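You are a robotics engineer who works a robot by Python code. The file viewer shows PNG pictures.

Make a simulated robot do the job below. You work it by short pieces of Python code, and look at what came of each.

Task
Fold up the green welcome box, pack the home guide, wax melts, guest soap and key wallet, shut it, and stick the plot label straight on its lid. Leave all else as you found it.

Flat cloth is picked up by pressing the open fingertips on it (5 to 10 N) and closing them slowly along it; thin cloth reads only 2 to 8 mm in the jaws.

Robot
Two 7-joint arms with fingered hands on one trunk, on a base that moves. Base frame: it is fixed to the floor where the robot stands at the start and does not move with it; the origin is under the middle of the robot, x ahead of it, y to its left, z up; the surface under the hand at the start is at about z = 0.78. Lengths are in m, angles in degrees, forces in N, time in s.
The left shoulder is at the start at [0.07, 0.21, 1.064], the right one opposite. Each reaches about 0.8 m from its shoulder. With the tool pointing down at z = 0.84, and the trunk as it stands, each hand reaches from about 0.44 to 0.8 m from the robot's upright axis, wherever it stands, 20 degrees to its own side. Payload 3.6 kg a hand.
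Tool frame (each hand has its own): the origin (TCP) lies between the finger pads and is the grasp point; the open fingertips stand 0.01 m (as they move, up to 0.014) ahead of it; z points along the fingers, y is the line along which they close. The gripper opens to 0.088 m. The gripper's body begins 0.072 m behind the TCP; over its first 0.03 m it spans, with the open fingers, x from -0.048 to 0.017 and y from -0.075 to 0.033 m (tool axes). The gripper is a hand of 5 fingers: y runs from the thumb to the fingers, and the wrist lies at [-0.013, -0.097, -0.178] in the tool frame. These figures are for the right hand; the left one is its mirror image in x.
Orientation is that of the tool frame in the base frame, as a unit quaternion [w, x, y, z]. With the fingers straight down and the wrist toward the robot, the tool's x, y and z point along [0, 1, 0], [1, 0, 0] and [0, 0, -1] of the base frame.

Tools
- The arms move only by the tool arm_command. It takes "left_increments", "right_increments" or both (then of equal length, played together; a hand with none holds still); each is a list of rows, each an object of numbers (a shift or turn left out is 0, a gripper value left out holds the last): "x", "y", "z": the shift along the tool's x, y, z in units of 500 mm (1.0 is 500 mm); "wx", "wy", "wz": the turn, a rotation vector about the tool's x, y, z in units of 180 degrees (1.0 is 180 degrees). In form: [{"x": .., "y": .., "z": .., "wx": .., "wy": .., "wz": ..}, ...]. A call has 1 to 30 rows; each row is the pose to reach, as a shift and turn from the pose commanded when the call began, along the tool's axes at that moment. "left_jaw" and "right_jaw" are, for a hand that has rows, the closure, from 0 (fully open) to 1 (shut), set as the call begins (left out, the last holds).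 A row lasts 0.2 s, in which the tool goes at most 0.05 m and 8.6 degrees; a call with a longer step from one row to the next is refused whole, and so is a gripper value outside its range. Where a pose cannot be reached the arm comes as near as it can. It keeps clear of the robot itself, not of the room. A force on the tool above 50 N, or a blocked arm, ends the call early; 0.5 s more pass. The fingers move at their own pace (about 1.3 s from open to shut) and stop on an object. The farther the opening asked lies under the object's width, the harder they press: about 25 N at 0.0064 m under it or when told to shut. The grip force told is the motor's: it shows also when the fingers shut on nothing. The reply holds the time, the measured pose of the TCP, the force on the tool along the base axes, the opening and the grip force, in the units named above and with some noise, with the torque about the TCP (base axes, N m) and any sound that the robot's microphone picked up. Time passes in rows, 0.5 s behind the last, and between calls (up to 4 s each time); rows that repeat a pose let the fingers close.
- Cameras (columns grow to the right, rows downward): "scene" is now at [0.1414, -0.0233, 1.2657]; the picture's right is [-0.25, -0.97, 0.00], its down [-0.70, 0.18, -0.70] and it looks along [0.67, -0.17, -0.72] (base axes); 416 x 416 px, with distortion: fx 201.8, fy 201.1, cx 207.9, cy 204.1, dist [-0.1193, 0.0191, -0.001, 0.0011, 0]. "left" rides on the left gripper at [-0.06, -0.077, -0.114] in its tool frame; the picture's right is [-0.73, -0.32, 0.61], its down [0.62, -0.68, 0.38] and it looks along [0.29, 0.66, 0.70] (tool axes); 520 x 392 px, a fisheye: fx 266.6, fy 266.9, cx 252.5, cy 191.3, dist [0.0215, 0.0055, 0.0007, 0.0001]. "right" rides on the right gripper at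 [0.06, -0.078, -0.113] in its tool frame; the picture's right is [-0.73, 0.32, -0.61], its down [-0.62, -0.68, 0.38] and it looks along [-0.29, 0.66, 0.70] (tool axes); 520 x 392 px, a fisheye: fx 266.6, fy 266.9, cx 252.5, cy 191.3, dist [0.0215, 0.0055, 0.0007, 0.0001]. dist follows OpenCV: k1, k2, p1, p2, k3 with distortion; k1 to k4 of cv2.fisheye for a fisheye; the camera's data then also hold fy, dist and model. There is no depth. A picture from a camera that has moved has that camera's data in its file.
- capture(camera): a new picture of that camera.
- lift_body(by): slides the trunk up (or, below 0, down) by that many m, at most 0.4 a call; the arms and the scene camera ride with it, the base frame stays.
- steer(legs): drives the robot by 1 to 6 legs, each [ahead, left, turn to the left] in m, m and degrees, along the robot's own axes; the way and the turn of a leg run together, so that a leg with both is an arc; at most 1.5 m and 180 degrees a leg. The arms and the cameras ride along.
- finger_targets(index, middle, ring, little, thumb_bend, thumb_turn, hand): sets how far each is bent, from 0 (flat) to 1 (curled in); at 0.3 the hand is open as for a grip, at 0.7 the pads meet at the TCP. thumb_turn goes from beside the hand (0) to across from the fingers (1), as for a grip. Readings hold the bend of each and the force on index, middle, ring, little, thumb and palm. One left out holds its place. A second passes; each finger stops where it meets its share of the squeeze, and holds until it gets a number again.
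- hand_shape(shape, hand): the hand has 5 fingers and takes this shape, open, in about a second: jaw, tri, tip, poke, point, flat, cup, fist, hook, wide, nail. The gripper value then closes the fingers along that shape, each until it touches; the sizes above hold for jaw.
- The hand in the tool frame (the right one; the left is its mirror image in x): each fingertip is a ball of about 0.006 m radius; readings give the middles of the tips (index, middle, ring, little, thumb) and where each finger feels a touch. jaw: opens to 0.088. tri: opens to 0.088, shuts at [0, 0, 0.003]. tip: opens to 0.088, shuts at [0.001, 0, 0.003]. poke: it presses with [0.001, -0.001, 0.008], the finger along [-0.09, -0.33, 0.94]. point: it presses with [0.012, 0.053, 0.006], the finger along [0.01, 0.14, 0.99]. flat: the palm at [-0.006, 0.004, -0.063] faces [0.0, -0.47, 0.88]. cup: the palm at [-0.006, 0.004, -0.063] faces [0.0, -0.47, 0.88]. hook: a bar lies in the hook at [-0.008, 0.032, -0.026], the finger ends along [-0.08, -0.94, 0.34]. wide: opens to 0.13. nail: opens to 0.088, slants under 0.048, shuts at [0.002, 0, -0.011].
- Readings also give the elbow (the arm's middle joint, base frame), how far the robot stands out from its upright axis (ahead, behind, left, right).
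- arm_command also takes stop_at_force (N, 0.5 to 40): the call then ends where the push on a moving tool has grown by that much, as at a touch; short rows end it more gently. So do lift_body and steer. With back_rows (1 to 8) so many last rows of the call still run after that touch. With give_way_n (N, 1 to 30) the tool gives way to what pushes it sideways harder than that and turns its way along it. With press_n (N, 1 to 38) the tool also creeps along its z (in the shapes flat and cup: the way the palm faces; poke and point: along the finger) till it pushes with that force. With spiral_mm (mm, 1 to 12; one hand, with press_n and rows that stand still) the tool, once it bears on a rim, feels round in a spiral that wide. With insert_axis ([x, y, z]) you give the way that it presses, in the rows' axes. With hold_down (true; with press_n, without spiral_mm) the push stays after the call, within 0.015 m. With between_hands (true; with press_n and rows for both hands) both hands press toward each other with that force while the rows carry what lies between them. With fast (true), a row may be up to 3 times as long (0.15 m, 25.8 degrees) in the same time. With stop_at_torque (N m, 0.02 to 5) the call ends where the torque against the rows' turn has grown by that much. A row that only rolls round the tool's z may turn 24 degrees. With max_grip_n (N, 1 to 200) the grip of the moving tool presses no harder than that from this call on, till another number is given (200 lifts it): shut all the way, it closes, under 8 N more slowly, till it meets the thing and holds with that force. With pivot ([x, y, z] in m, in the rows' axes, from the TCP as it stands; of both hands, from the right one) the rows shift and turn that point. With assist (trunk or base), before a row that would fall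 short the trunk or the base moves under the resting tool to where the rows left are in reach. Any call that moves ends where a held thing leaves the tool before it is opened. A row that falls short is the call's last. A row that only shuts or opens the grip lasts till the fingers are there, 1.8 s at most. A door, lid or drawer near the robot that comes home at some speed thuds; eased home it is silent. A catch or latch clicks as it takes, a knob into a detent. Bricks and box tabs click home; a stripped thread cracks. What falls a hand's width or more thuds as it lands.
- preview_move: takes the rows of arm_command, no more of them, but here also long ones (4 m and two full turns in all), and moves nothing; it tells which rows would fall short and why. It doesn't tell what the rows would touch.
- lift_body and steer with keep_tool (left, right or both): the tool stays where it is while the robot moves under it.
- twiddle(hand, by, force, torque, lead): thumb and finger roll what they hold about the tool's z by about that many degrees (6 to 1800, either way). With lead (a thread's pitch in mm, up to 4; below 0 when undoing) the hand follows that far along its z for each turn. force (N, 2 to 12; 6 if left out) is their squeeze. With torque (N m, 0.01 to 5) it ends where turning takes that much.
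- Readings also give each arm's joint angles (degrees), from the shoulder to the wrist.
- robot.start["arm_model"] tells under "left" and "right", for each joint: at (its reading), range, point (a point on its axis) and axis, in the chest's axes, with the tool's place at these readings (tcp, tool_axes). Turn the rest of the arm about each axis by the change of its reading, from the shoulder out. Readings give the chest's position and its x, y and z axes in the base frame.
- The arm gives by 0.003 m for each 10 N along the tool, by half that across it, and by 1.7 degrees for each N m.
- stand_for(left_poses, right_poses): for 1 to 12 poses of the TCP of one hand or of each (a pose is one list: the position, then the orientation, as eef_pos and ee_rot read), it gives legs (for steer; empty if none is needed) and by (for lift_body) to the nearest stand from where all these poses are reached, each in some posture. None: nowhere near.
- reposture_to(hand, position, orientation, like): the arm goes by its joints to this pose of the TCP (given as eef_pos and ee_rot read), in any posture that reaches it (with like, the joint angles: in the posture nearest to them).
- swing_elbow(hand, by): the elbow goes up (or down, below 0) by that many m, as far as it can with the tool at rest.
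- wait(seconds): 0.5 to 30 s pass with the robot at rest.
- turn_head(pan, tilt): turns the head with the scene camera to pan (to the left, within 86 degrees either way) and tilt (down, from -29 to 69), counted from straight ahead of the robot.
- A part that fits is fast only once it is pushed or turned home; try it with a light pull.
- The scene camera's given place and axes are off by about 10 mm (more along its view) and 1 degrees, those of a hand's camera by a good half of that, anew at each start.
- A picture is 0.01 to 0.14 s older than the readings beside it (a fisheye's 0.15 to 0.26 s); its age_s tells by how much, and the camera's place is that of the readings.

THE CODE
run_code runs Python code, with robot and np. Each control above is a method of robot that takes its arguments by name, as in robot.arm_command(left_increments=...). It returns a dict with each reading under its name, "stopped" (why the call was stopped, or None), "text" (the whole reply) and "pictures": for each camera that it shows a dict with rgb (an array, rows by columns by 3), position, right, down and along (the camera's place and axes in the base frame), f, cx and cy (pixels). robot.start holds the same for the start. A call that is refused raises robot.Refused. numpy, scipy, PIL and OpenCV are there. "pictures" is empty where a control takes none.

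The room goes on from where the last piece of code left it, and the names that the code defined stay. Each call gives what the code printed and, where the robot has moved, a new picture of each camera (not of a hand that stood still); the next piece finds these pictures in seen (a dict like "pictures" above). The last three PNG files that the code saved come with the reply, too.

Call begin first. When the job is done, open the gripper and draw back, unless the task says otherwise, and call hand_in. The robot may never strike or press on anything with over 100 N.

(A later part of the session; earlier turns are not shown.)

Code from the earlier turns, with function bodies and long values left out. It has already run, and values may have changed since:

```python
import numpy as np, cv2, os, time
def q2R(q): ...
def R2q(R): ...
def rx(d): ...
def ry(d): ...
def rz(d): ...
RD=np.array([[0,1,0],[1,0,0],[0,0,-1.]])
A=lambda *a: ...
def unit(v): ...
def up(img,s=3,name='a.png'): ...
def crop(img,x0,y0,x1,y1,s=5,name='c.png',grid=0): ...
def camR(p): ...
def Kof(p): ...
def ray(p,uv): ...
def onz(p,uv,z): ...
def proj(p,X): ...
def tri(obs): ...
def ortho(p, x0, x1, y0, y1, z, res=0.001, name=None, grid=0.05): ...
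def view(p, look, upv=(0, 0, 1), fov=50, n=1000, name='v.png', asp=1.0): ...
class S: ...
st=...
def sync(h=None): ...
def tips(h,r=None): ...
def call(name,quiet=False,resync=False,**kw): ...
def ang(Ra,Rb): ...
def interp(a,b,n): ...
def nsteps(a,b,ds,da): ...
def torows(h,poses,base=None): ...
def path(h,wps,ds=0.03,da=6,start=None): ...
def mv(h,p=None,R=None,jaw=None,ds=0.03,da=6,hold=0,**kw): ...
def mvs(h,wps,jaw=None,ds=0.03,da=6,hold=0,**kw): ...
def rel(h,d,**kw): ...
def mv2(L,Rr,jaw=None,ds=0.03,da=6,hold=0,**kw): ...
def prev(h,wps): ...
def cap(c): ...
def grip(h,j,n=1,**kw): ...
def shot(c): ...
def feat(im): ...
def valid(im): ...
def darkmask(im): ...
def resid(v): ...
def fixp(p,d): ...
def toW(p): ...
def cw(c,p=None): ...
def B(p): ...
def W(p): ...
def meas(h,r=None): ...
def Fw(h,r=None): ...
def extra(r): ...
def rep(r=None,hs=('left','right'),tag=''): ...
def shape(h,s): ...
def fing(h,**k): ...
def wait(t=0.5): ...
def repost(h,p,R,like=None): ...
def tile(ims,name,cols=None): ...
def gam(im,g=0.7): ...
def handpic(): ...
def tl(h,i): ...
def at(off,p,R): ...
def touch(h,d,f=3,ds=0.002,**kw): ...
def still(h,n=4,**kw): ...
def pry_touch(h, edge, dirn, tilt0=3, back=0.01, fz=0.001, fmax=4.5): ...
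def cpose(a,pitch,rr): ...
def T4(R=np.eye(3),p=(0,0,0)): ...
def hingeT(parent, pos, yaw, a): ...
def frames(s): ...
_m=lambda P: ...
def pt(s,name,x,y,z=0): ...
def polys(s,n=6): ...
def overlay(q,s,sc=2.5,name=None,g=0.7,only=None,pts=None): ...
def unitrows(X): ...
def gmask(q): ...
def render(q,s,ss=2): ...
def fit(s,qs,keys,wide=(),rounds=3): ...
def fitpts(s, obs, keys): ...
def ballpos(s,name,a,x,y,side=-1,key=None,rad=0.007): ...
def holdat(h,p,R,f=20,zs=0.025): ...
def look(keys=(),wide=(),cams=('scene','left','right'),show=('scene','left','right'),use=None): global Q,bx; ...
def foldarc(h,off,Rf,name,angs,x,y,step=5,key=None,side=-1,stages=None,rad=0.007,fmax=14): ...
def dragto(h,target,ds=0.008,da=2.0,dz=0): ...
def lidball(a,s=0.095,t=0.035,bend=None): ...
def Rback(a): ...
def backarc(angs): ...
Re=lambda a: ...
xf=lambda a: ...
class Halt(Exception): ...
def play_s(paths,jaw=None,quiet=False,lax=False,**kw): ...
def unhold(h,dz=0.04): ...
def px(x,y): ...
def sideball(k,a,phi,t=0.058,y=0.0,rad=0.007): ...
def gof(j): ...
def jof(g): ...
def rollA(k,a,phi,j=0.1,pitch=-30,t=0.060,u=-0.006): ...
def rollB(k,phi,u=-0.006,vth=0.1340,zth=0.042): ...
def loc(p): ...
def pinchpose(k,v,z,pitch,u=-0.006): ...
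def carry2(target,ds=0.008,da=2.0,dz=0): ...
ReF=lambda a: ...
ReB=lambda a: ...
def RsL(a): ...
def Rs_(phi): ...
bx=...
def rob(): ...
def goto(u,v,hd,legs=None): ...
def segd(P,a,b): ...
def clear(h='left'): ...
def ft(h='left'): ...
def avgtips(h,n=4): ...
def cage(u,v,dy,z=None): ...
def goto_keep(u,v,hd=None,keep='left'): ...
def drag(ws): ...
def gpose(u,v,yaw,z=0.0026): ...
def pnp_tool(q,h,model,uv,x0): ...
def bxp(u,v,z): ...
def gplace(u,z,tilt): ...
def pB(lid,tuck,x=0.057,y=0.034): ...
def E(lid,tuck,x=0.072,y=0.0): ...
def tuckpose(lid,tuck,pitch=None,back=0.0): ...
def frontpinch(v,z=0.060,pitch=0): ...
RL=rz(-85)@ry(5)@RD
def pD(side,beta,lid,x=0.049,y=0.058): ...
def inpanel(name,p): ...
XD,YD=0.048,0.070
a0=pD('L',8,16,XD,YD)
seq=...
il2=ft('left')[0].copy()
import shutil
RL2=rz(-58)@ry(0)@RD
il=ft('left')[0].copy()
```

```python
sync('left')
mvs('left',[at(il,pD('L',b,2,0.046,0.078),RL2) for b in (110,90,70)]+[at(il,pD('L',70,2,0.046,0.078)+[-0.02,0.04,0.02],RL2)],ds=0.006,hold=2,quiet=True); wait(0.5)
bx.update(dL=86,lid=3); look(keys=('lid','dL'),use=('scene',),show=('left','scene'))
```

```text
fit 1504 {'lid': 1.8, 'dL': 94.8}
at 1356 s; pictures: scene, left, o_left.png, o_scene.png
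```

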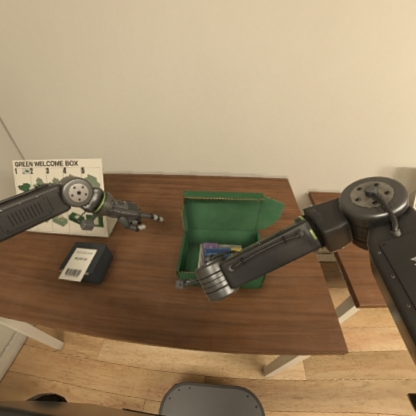

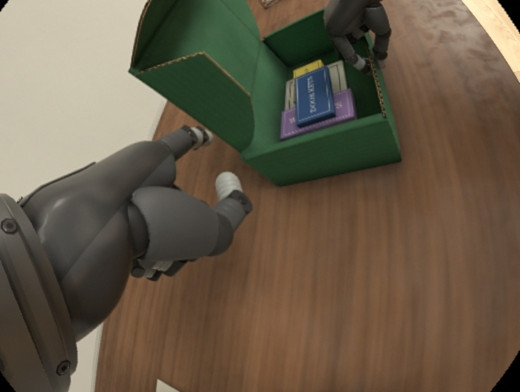

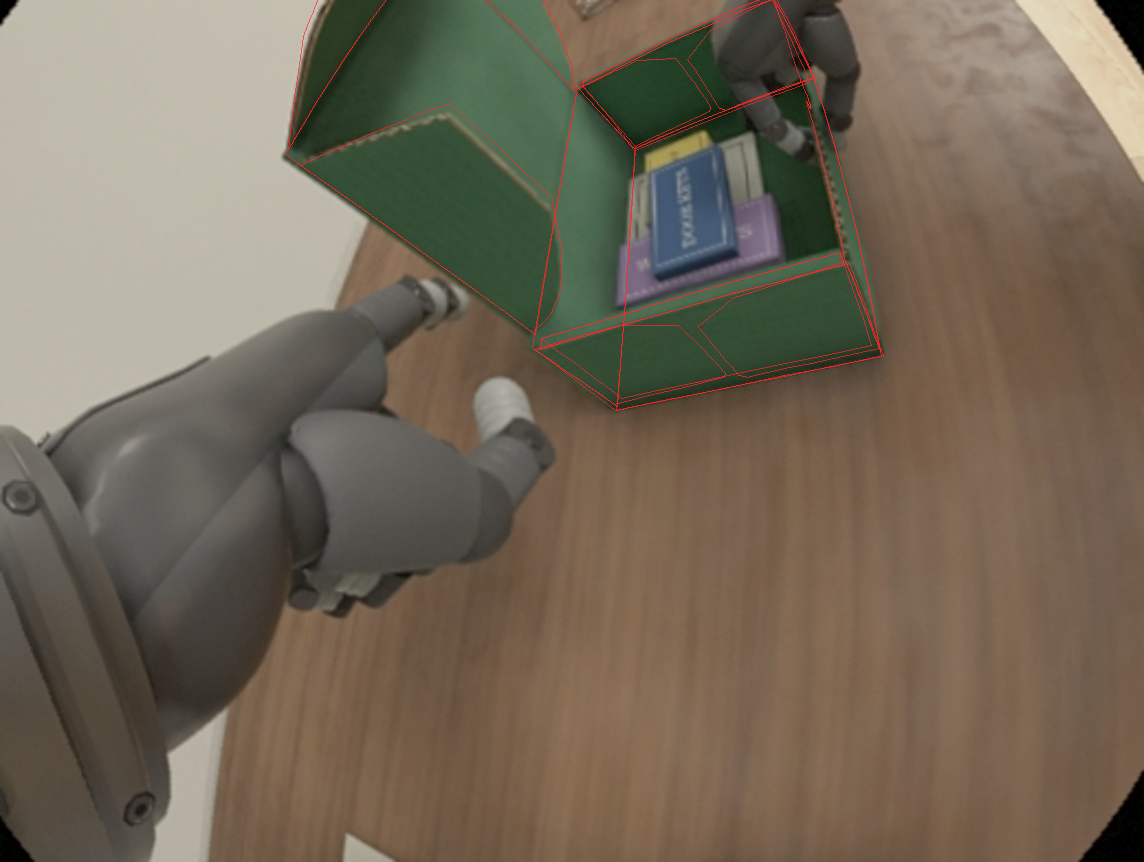

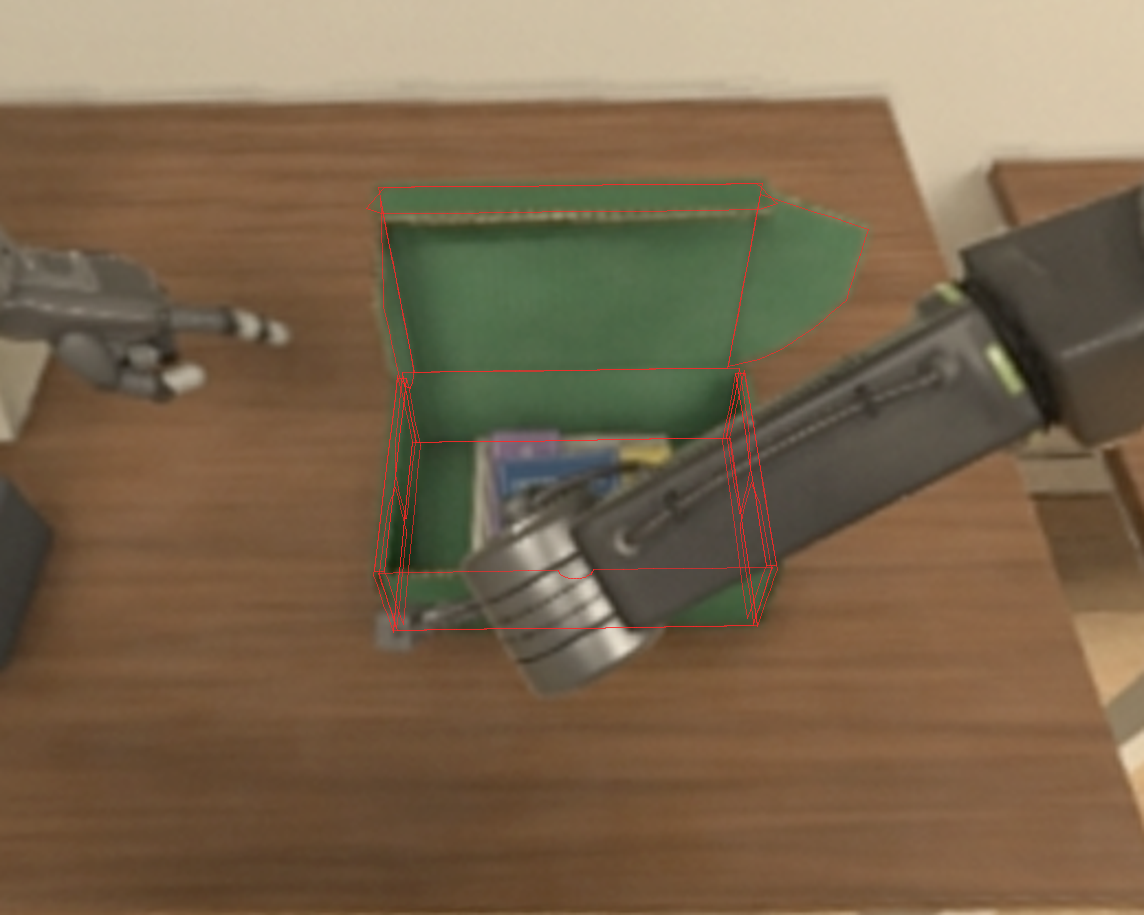

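```python
bx.update(dL=90,lid=3)
sync('right'); mv('right',st.cmd['right'][0]+[0,0,0.002],None,lax=True,quiet=True,hold=1); grip('right',0.6,4,lax=True); unhold('right',0.06)
mvs('right',[(A(-0.18,0.0,0.16),rz(15)@RD),(A(-0.14,-0.13,0.20),rz(55)@ry(-10)@RD)],quiet=True)
shape('right','point'); fing('right',index=0.0)
mv('left',A(-0.17,0.33,0.17),rz(-30)@RD,quiet=True); shape('left','tri'); grip('left',0.6,2,quiet=True)
p,R=frontpinch(-0.02)
w=[(p+[-0.01,0.08,0.08],R),(p+[0,0,0.05],R),(p,R)]; print(prev('left',w))
mvs('left',w[:2],ds=0.025,hold=2); print(ft('right')[0])
look(keys=('u','v','yaw','lid','dR'),show=('left','right','scene'))
```

```text
R [-0.1629  0.1254  0.0569] F [0.2 0.2 0.2] gap 0.0359 ff [0.0, 0.0, 0.0, 0.0, 0.1, 0.0]
every row is in reach
 L [-0.1599  0.0902  0.1092] F [ 0.  -0.6 -0.4] gap 0.0354 ff [0.1, 0.1, 0.1, 0.0, 0.0, 0.0]
[ 0.0087  0.0807 -0.0198]
fit 12316 {'u': -0.081, 'v': 0.105, 'yaw': 0.2, 'lid': 4.8, 'dR': -4.8}
at 1376 s; pictures: scene, right, left, o_left.png, o_right.png, o_scene.png
```

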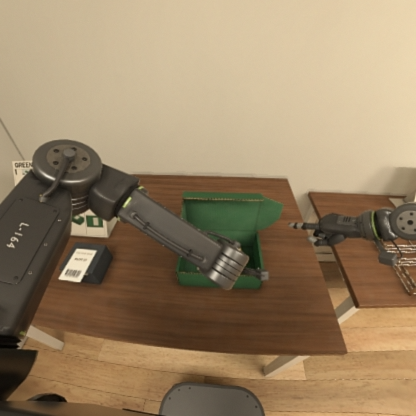

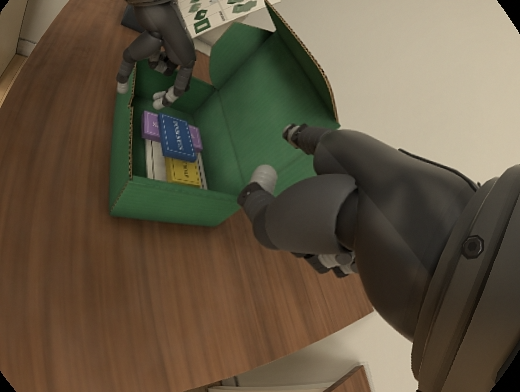

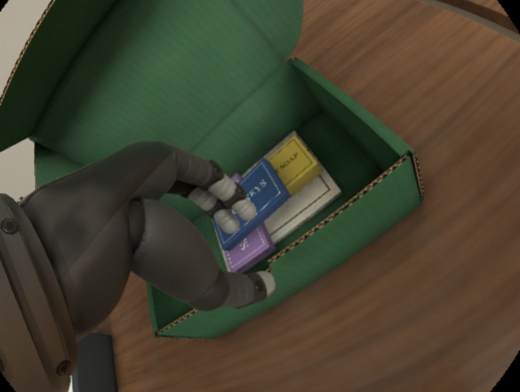

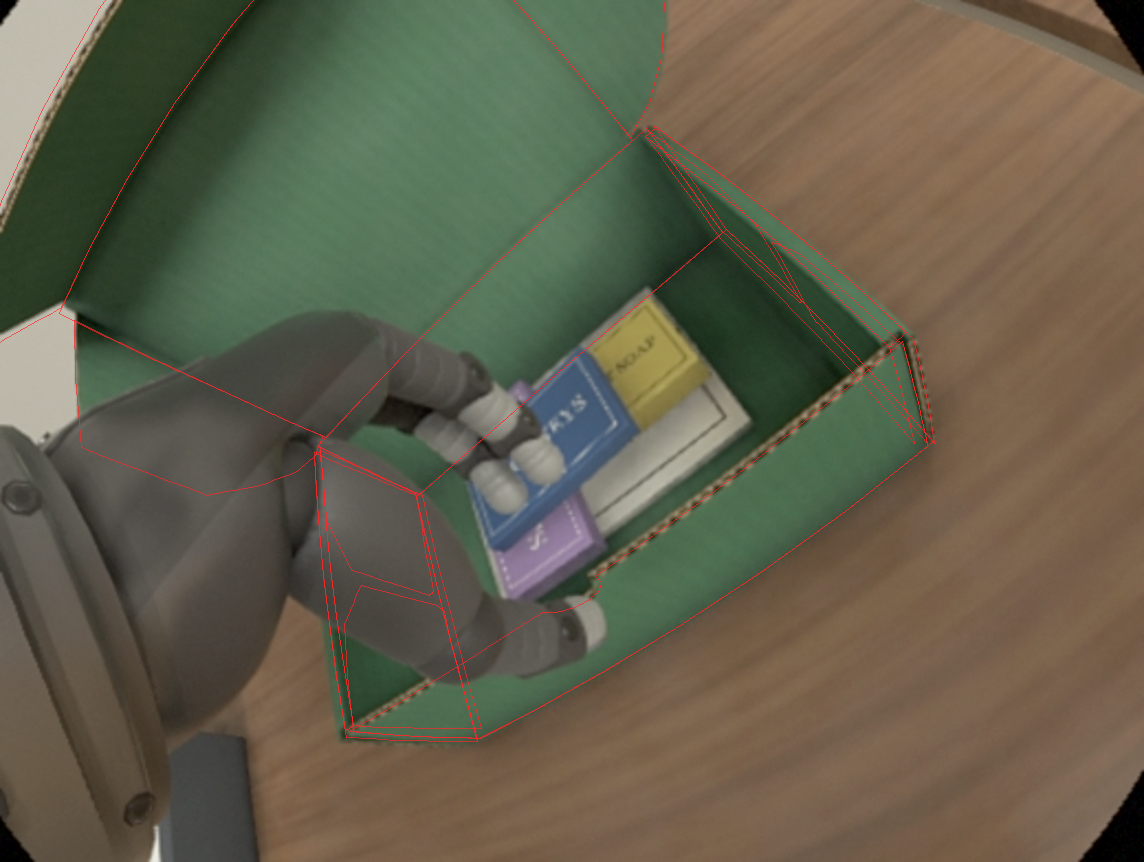

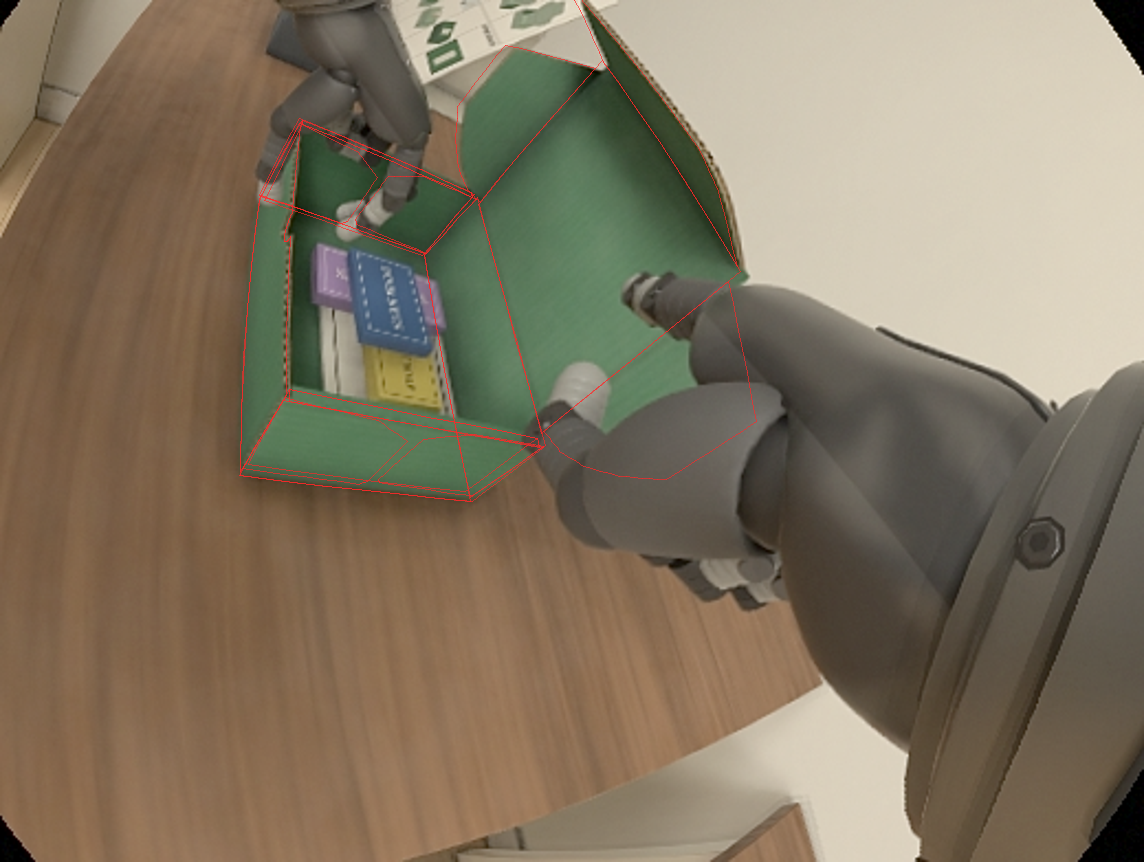

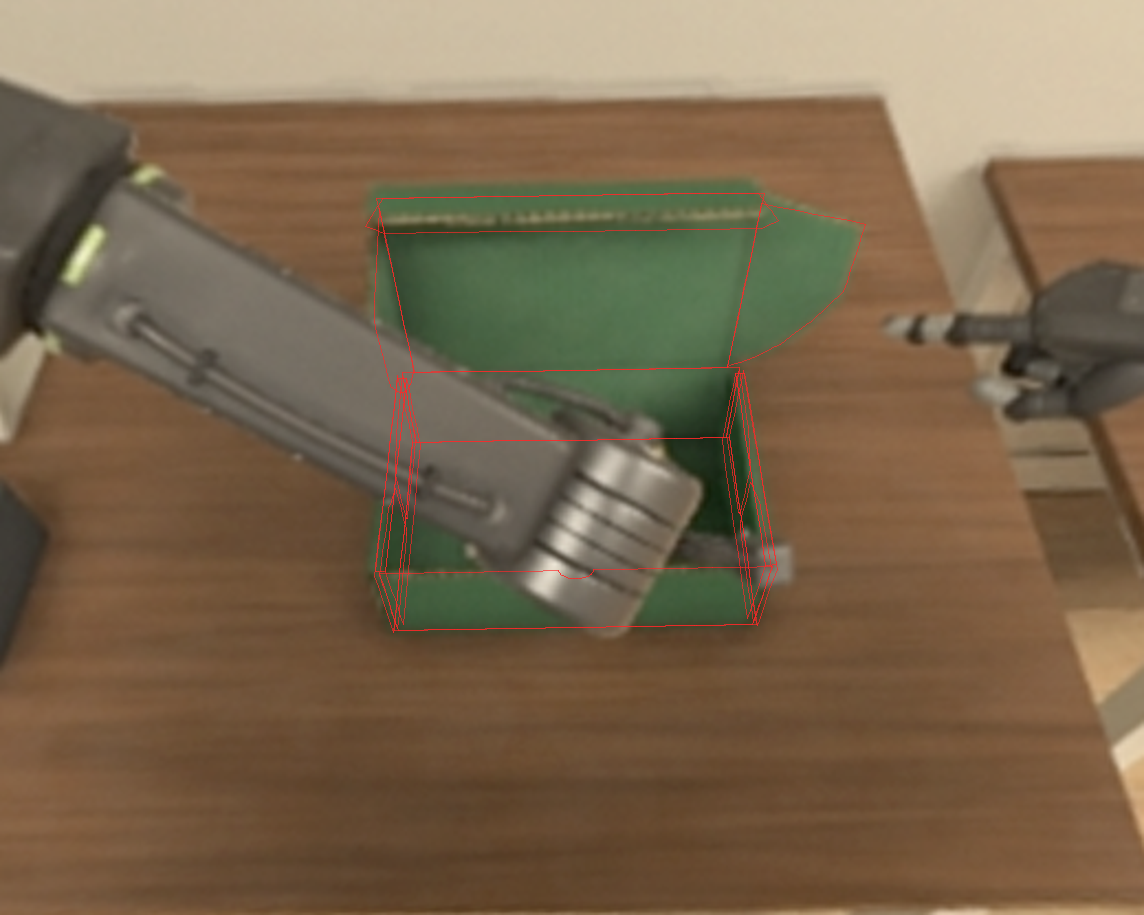

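```python
bx.update(v=0.108,lid=2,dR=4)
p,R=frontpinch(-0.02)
mv('left',p,R,ds=0.01,hold=1,quiet=True); grip('left',1.0,5,max_grip_n=200); still('left',8,press_n=10,hold_down=True)
ix=ft('right')[0].copy(); RR=rz(85)@ry(5)@RD
XD,YD=0.048,0.074
a0=pD('R',4,2,XD,YD)
w=[at(ix,a0+[-0.03,-0.06,0.03],RR),at(ix,a0+[0.014,-0.045,0.0],RR),at(ix,a0+[0.014,0,0],RR)]
print(prev('right',w+[at(ix,pD('R',60,12,XD,YD),RR)]))
mvs('right',w,ds=0.015,quiet=True)
for seq in ([(4,2),(14,6),(25,10),(38,13),(50,14),(65,13)],[(75,12),(85,11),(95,9)]):
    mvs('right',[at(ix,pD('R',b,l,XD,YD),RR) for b,l in seq],ds=0.004,hold=1,stop_at_force=8); rep()
    if st.r['stopped'] or st.r['right_finger forces'][0]<0.8: break
bx.update(dR=seq[-1][0]-6,lid=seq[-1][1])
look(keys=('lid','dR'),use=('scene','right'),show=('left','scene','right'))
print(inpanel('dR',tips('right')[0]))
```

```text
L [-0.161   0.0889  0.0595] F [ 0.1  0.5 -0.4] gap 0.0 ff [15.5, 9.5, 0.0, 0.0, 24.7, 0.0]
 L [-0.1604  0.0884  0.0579] F [ 0.6  1.8 10.2] gap 0.0 ff [16.7, 10.2, 0.1, 0.0, 26.6, 0.0]
every row is in reach
 L [-0.1605  0.0887  0.0579] F [-3.8  4.3  9.5] gap 0.0 ff [16.8, 8.7, 0.0, 0.0, 28.3, 0.0]
 R [-0.0461 -0.1172  0.1316] F [ 4.8 -4.1  1.4] gap 0.0403 ff [5.6, 0.0, 0.1, 0.1, 0.1, 0.0]
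 L [-0.1603  0.0886  0.0577] F [-1.7 -0.5 10.5] gap 0.0 ff [17.8, 8.4, 0.0, 0.0, 27.9, 0.1]
 R [-0.0504 -0.0926  0.1355] F [ 2.1 -0.9  0.5] gap 0.0394 ff [2.0, 0.0, 0.0, 0.0, 0.4, 0.0]
fit 4698 {'lid': 41.8, 'dR': 92.0}
[-0.0025  0.086  -0.0071]
at 1394 s; pictures: scene, right, left, o_left.png, o_scene.png, o_right.png
```

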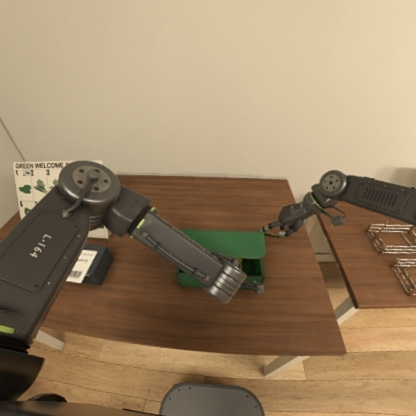

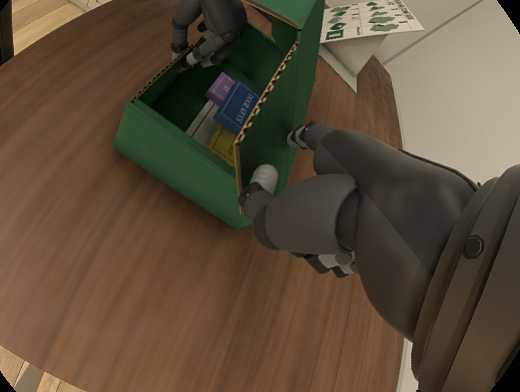

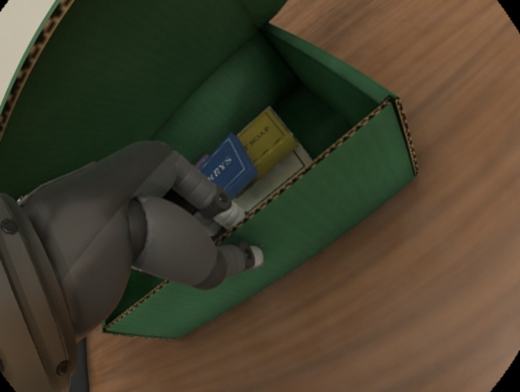

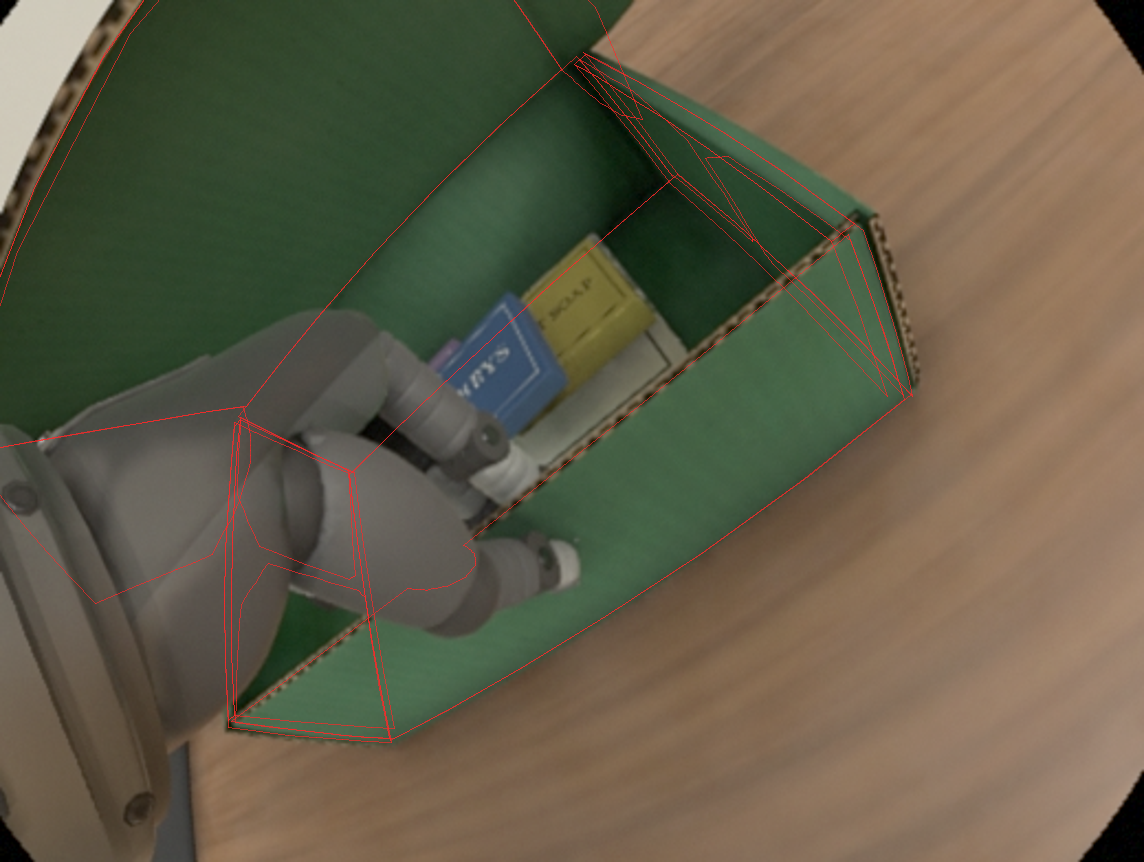

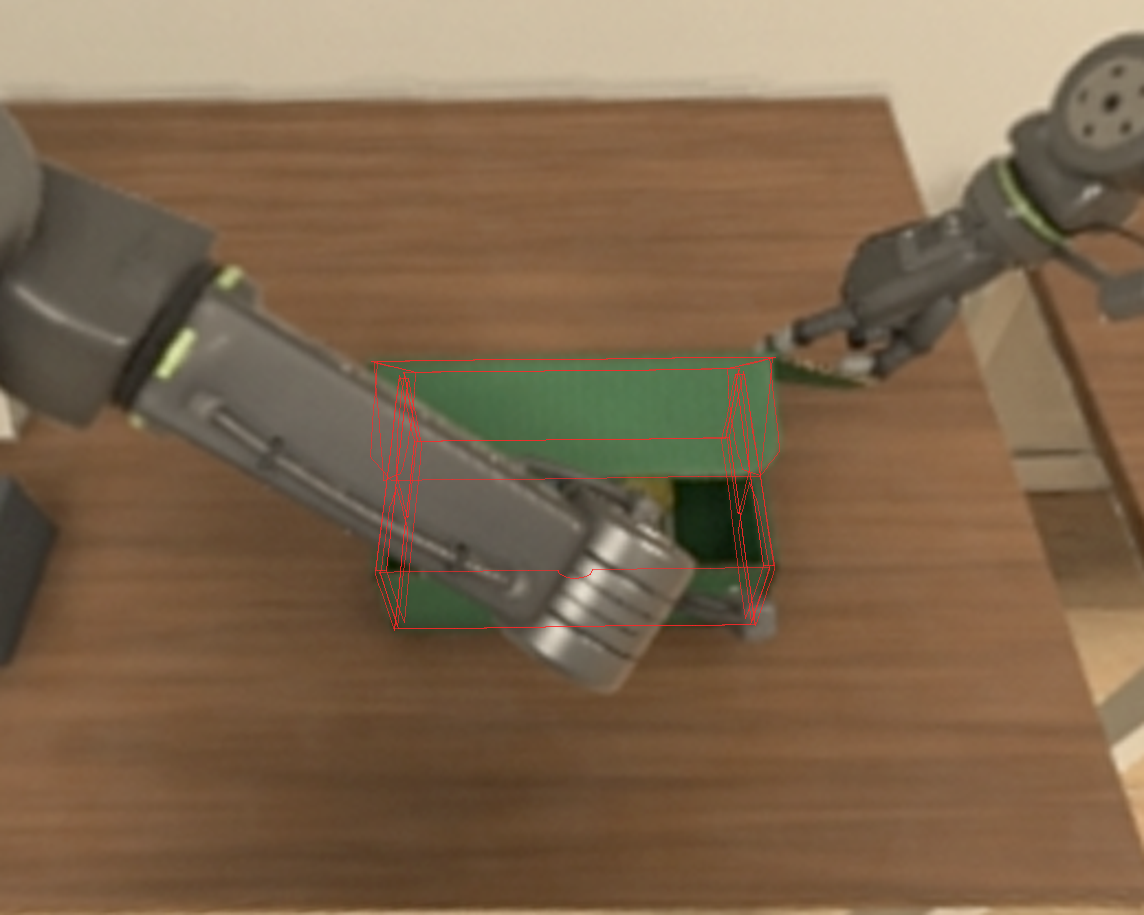

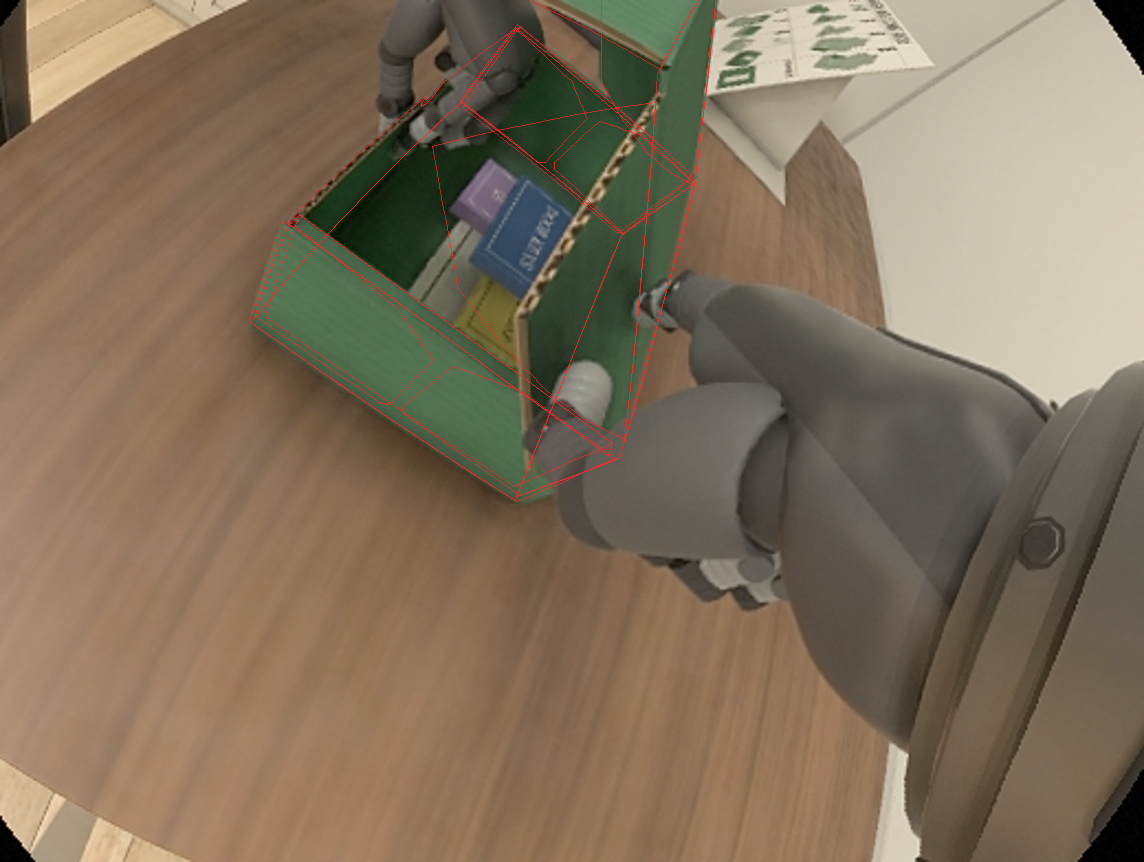

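```python
sync('right'); rel('right',[0.055,-0.01,0.012],ds=0.004,hold=2,quiet=True); rep()
rel('right',[0.01,-0.08,0.02],ds=0.012,hold=2,quiet=True); wait(0.5)
bx.update(dR=10,lid=16)
look(keys=('lid','dR'),wide=('lid',),use=('scene','right'),show=('left','scene','right'))
```

```text
L [-0.1601  0.0891  0.0576] F [-1.1  1.1 10.6] gap 0.0 ff [19.0, 8.9, 0.0, 0.0, 28.4, 0.1]
 R [ 0.005  -0.1025  0.1456] F [-0.5 -0.1  0.9] gap 0.0406 ff [0.0, 0.0, 0.0, 0.0, 0.0, 0.0]
fit 2771 {'lid': 28.0, 'dR': 4.0}
at 1401 s; pictures: scene, right, o_left.png, o_scene.png, o_right.png
```

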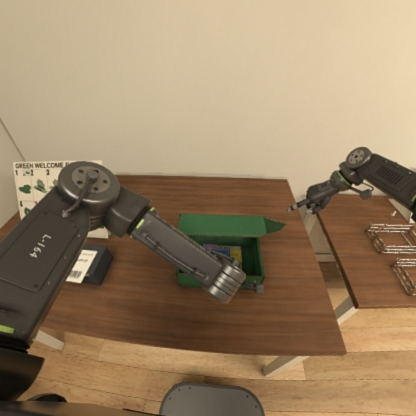

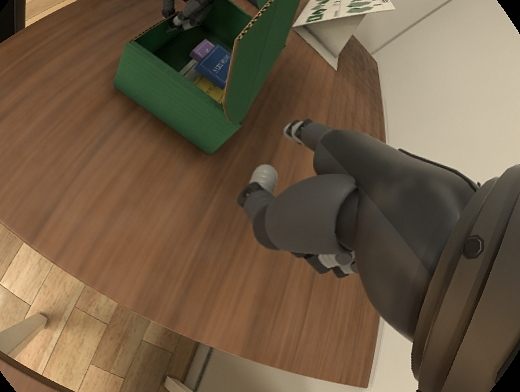

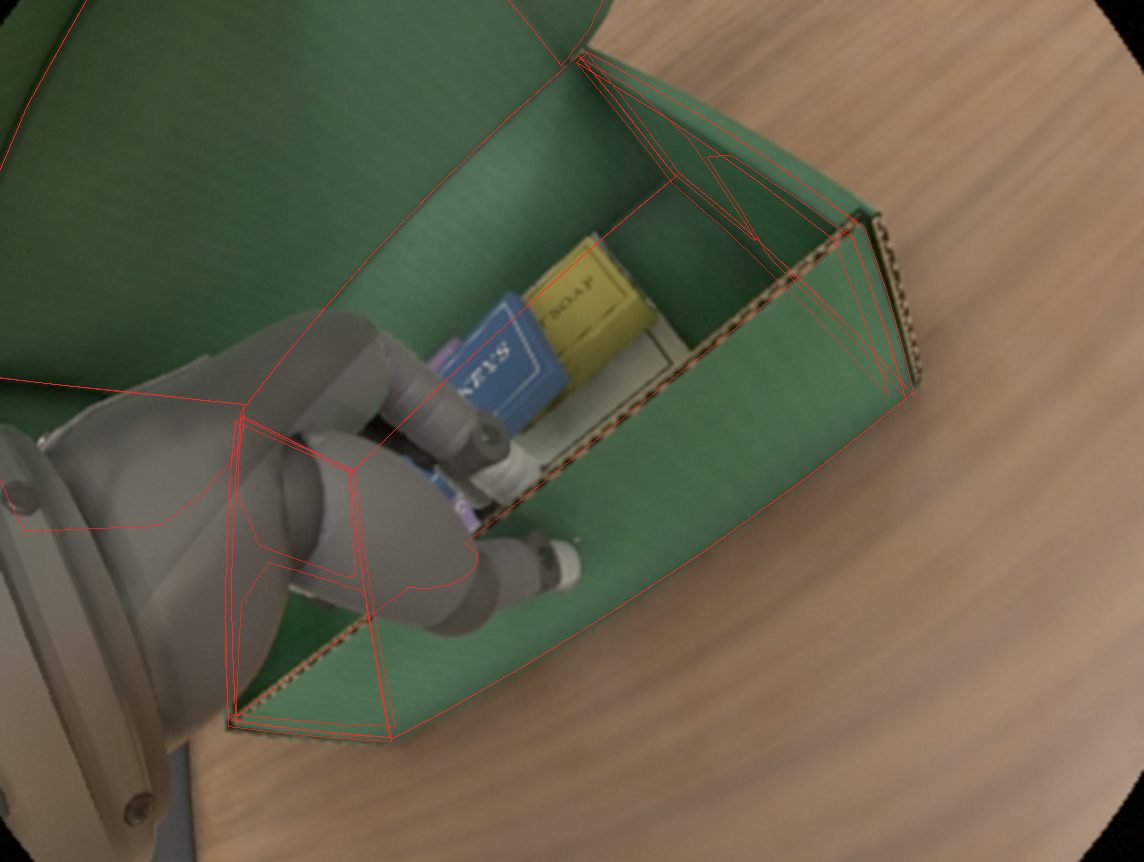

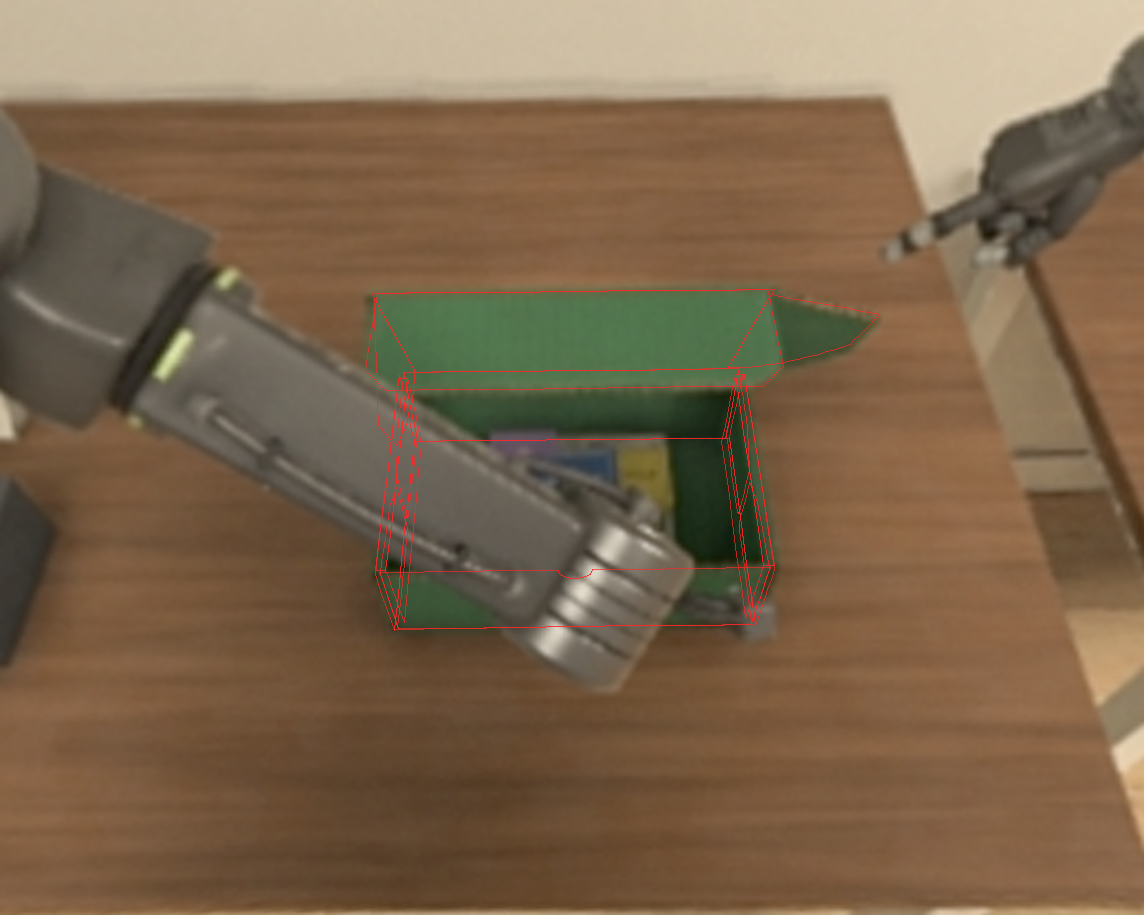

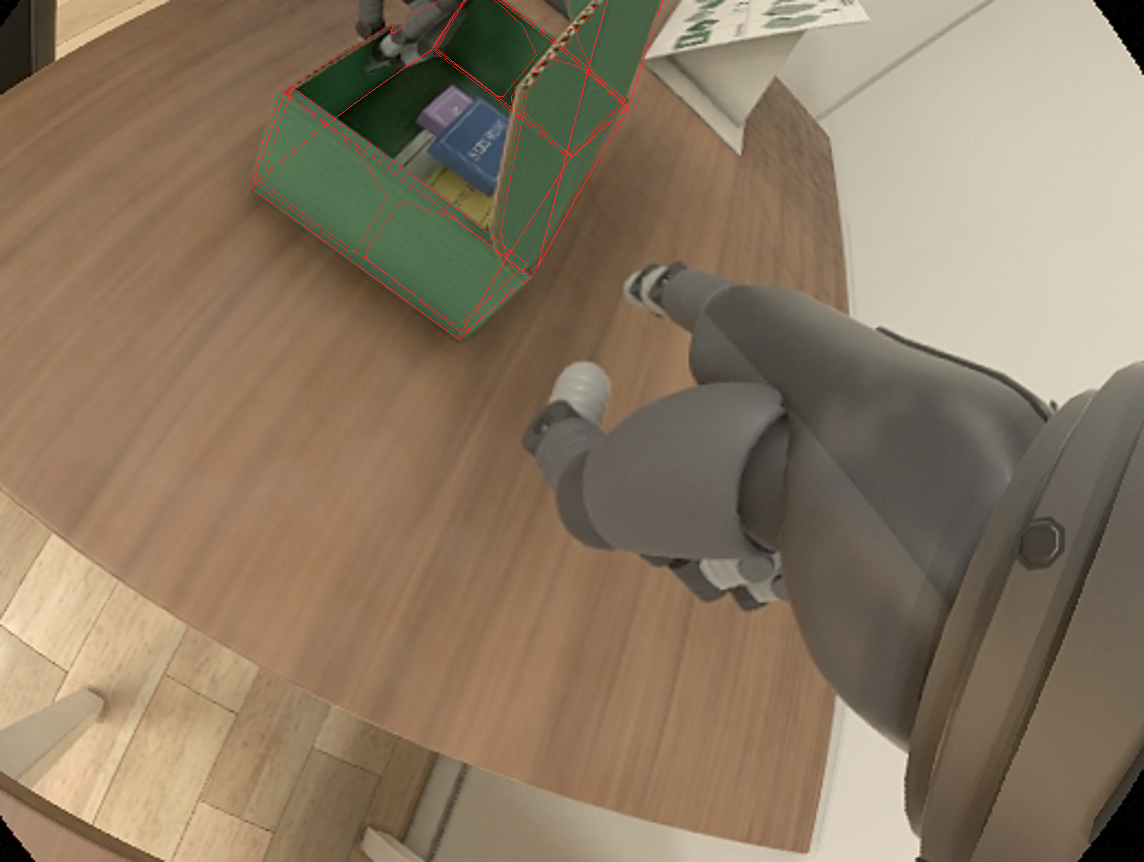

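```python
bx.update(v=0.106)
RR2=rz(45)@ry(-20)@RD; ix=ft('right')[0].copy()
def pLid(l,x=0.11,y=-0.100): return ballpos(bx,'lid',l,x,y,side=1)
a0=pLid(28)
w=[at(ix,A(-0.02,-0.14,0.19),rz(70)@ry(-10)@RD),at(ix,a0+[-0.05,-0.11,0.0],RR2),at(ix,a0+[-0.03,-0.02,-0.012],RR2),at(ix,a0,RR2)]
print(prev('right',w+[at(ix,pLid(-25),RR2)]))
mvs('right',w[:3],ds=0.015,quiet=True,stop_at_force=4); rep(); clear('right')
if not st.r['stopped']:
    mvs('right',[at(ix,pLid(l),RR2) for l in (28,15,0,-12,-25)],ds=0.005,hold=2,stop_at_force=6); rep()
    mvs('right',[at(ix,pLid(l),RR2) for l in (-10,5,20)]+[at(ix,pLid(20)+[-0.02,-0.09,0],RR2)],ds=0.008,hold=1,quiet=True); wait(0.5)
    bx.update(lid=0); look(keys=('lid','dR'),wide=('lid',),use=('scene','right'),show=('scene','right'))
```

```text
every row is in reach
 L [-0.1601  0.0882  0.0573] F [0.4 2.4 9.7] gap 0.0 ff [19.6, 7.4, 0.0, 0.1, 27.4, 0.1]
 R [-0.1205 -0.0671  0.1161] F [-0.3 -0.1 -0.6] gap 0.0406 ff [0.0, 0.1, 0.0, 0.1, 0.0, 0.0]
elbow [-0.4113 -0.382   0.3579] wrist [-0.218  -0.1839  0.2507] fore-sheet 0.792 fore-box 0.203 cam-box 0.157
 L [-0.1601  0.0882  0.057 ] F [0.3 1.7 9.9] gap 0.0 ff [19.7, 7.8, 0.1, 0.0, 27.5, 0.0]
 R [ 0.0063 -0.0483  0.1322] F [-0.4 -1.   0.2] gap 0.0348 ff [1.3, 0.0, 0.0, 0.1, 0.0, 0.1]
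fit 3801 {'lid': -3.5, 'dR': 6.2}
at 1427 s; pictures: scene, right, o_scene.png, o_right.png
```

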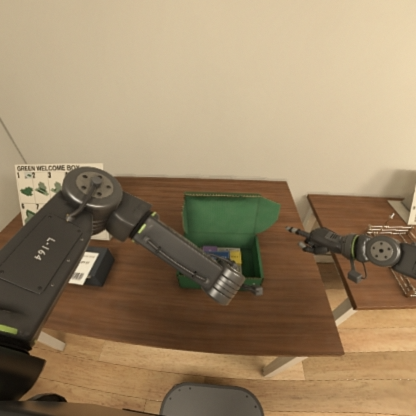

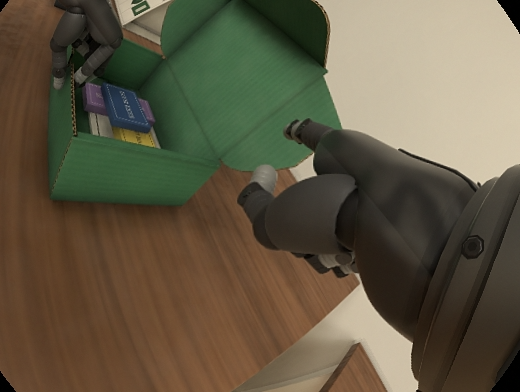

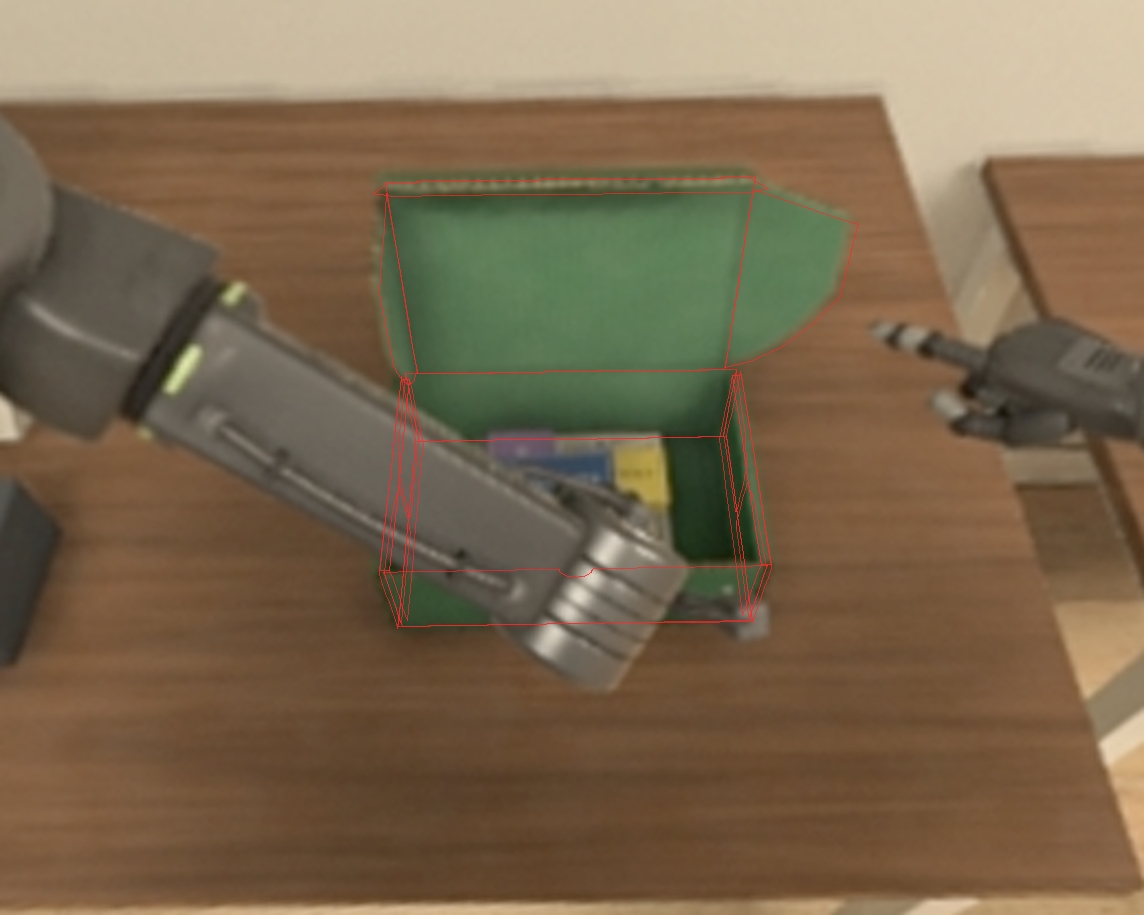

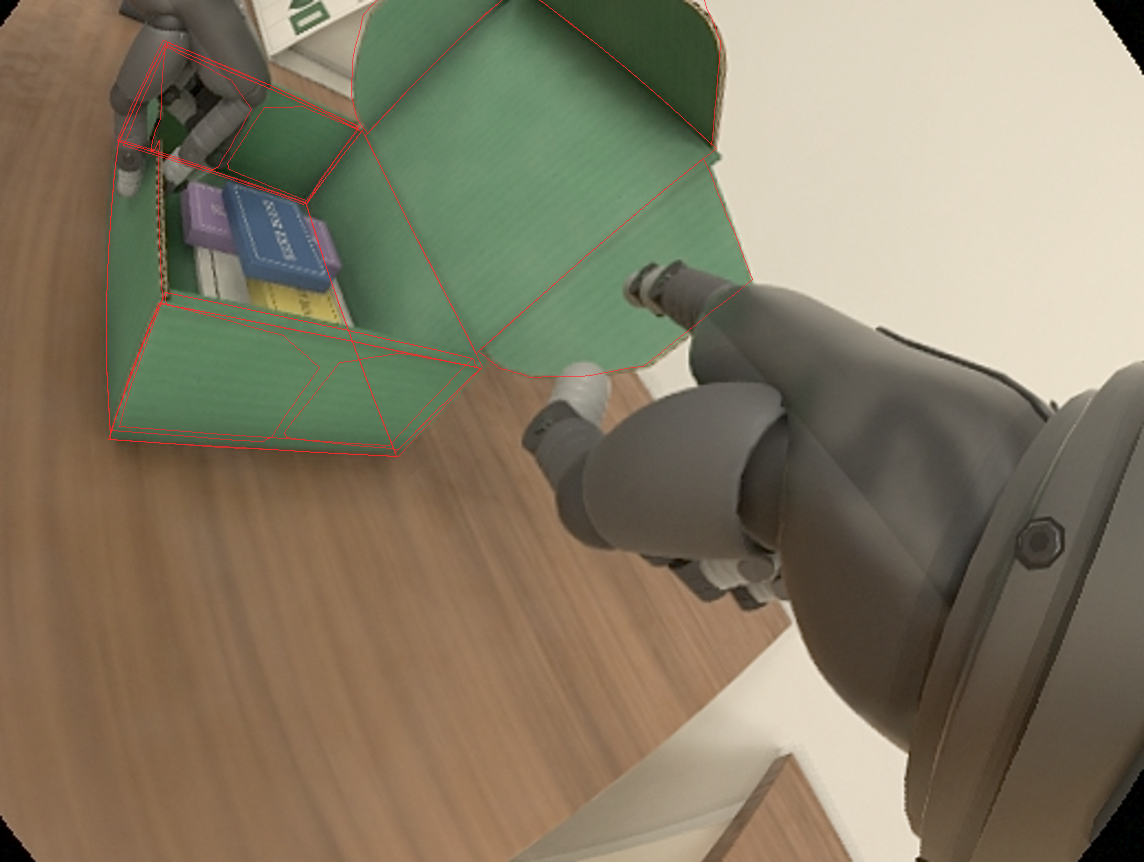

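```python
sync('right'); rel('right',[-0.02,-0.04,0.02],quiet=True); shape('right','tri'); grip('right',0.55,2,quiet=True)
R0s=np.array([[0,0,1.],[0,-1,0],[1,0,0]])  # x up, y=-v, z=+u
def flappinch(beta,lid,yaw,back=0.0,x=0.052,y=0.088):
    R=rz(bx['yaw']+yaw)@R0s
    return at(A(0,0,0.003+back),pt({**bx,'lid':lid,'dR':beta},'dR',x,y),R)
w=[flappinch(6,-3.5,84,0.07),flappinch(6,-3.5,84,0.035)]
print(prev('right',w+[flappinch(6,-3.5,84),flappinch(30,-3,50),flappinch(62,-2,33)]))
mv('right',*w[0],quiet=True); clear('right'); mv('right',*w[1],ds=0.012,hold=2); wait(0.5)
look(keys=('lid','dR'),use=('scene','right'),show=('scene','right')); print(st.r['right_joint angles'])
```

```text
every row is in reach
elbow [-0.3979 -0.3082  0.2286] wrist [-0.1129 -0.2975  0.1544] fore-sheet 0.860 fore-box 0.251 cam-box 0.189
 R [ 0.0068 -0.0944  0.1679] F [ 0.4 -0.4  0.8] gap 0.0402 ff [0.0, 0.0, 0.1, 0.1, 0.0, 0.0]
fit 2532 {'lid': -5.5, 'dR': 5.5}
[28.6, 41.5, -33.4, 72.1, 148.7, -37.5, -12.3]
at 1436 s; pictures: scene, right, o_scene.png, o_right.png
```

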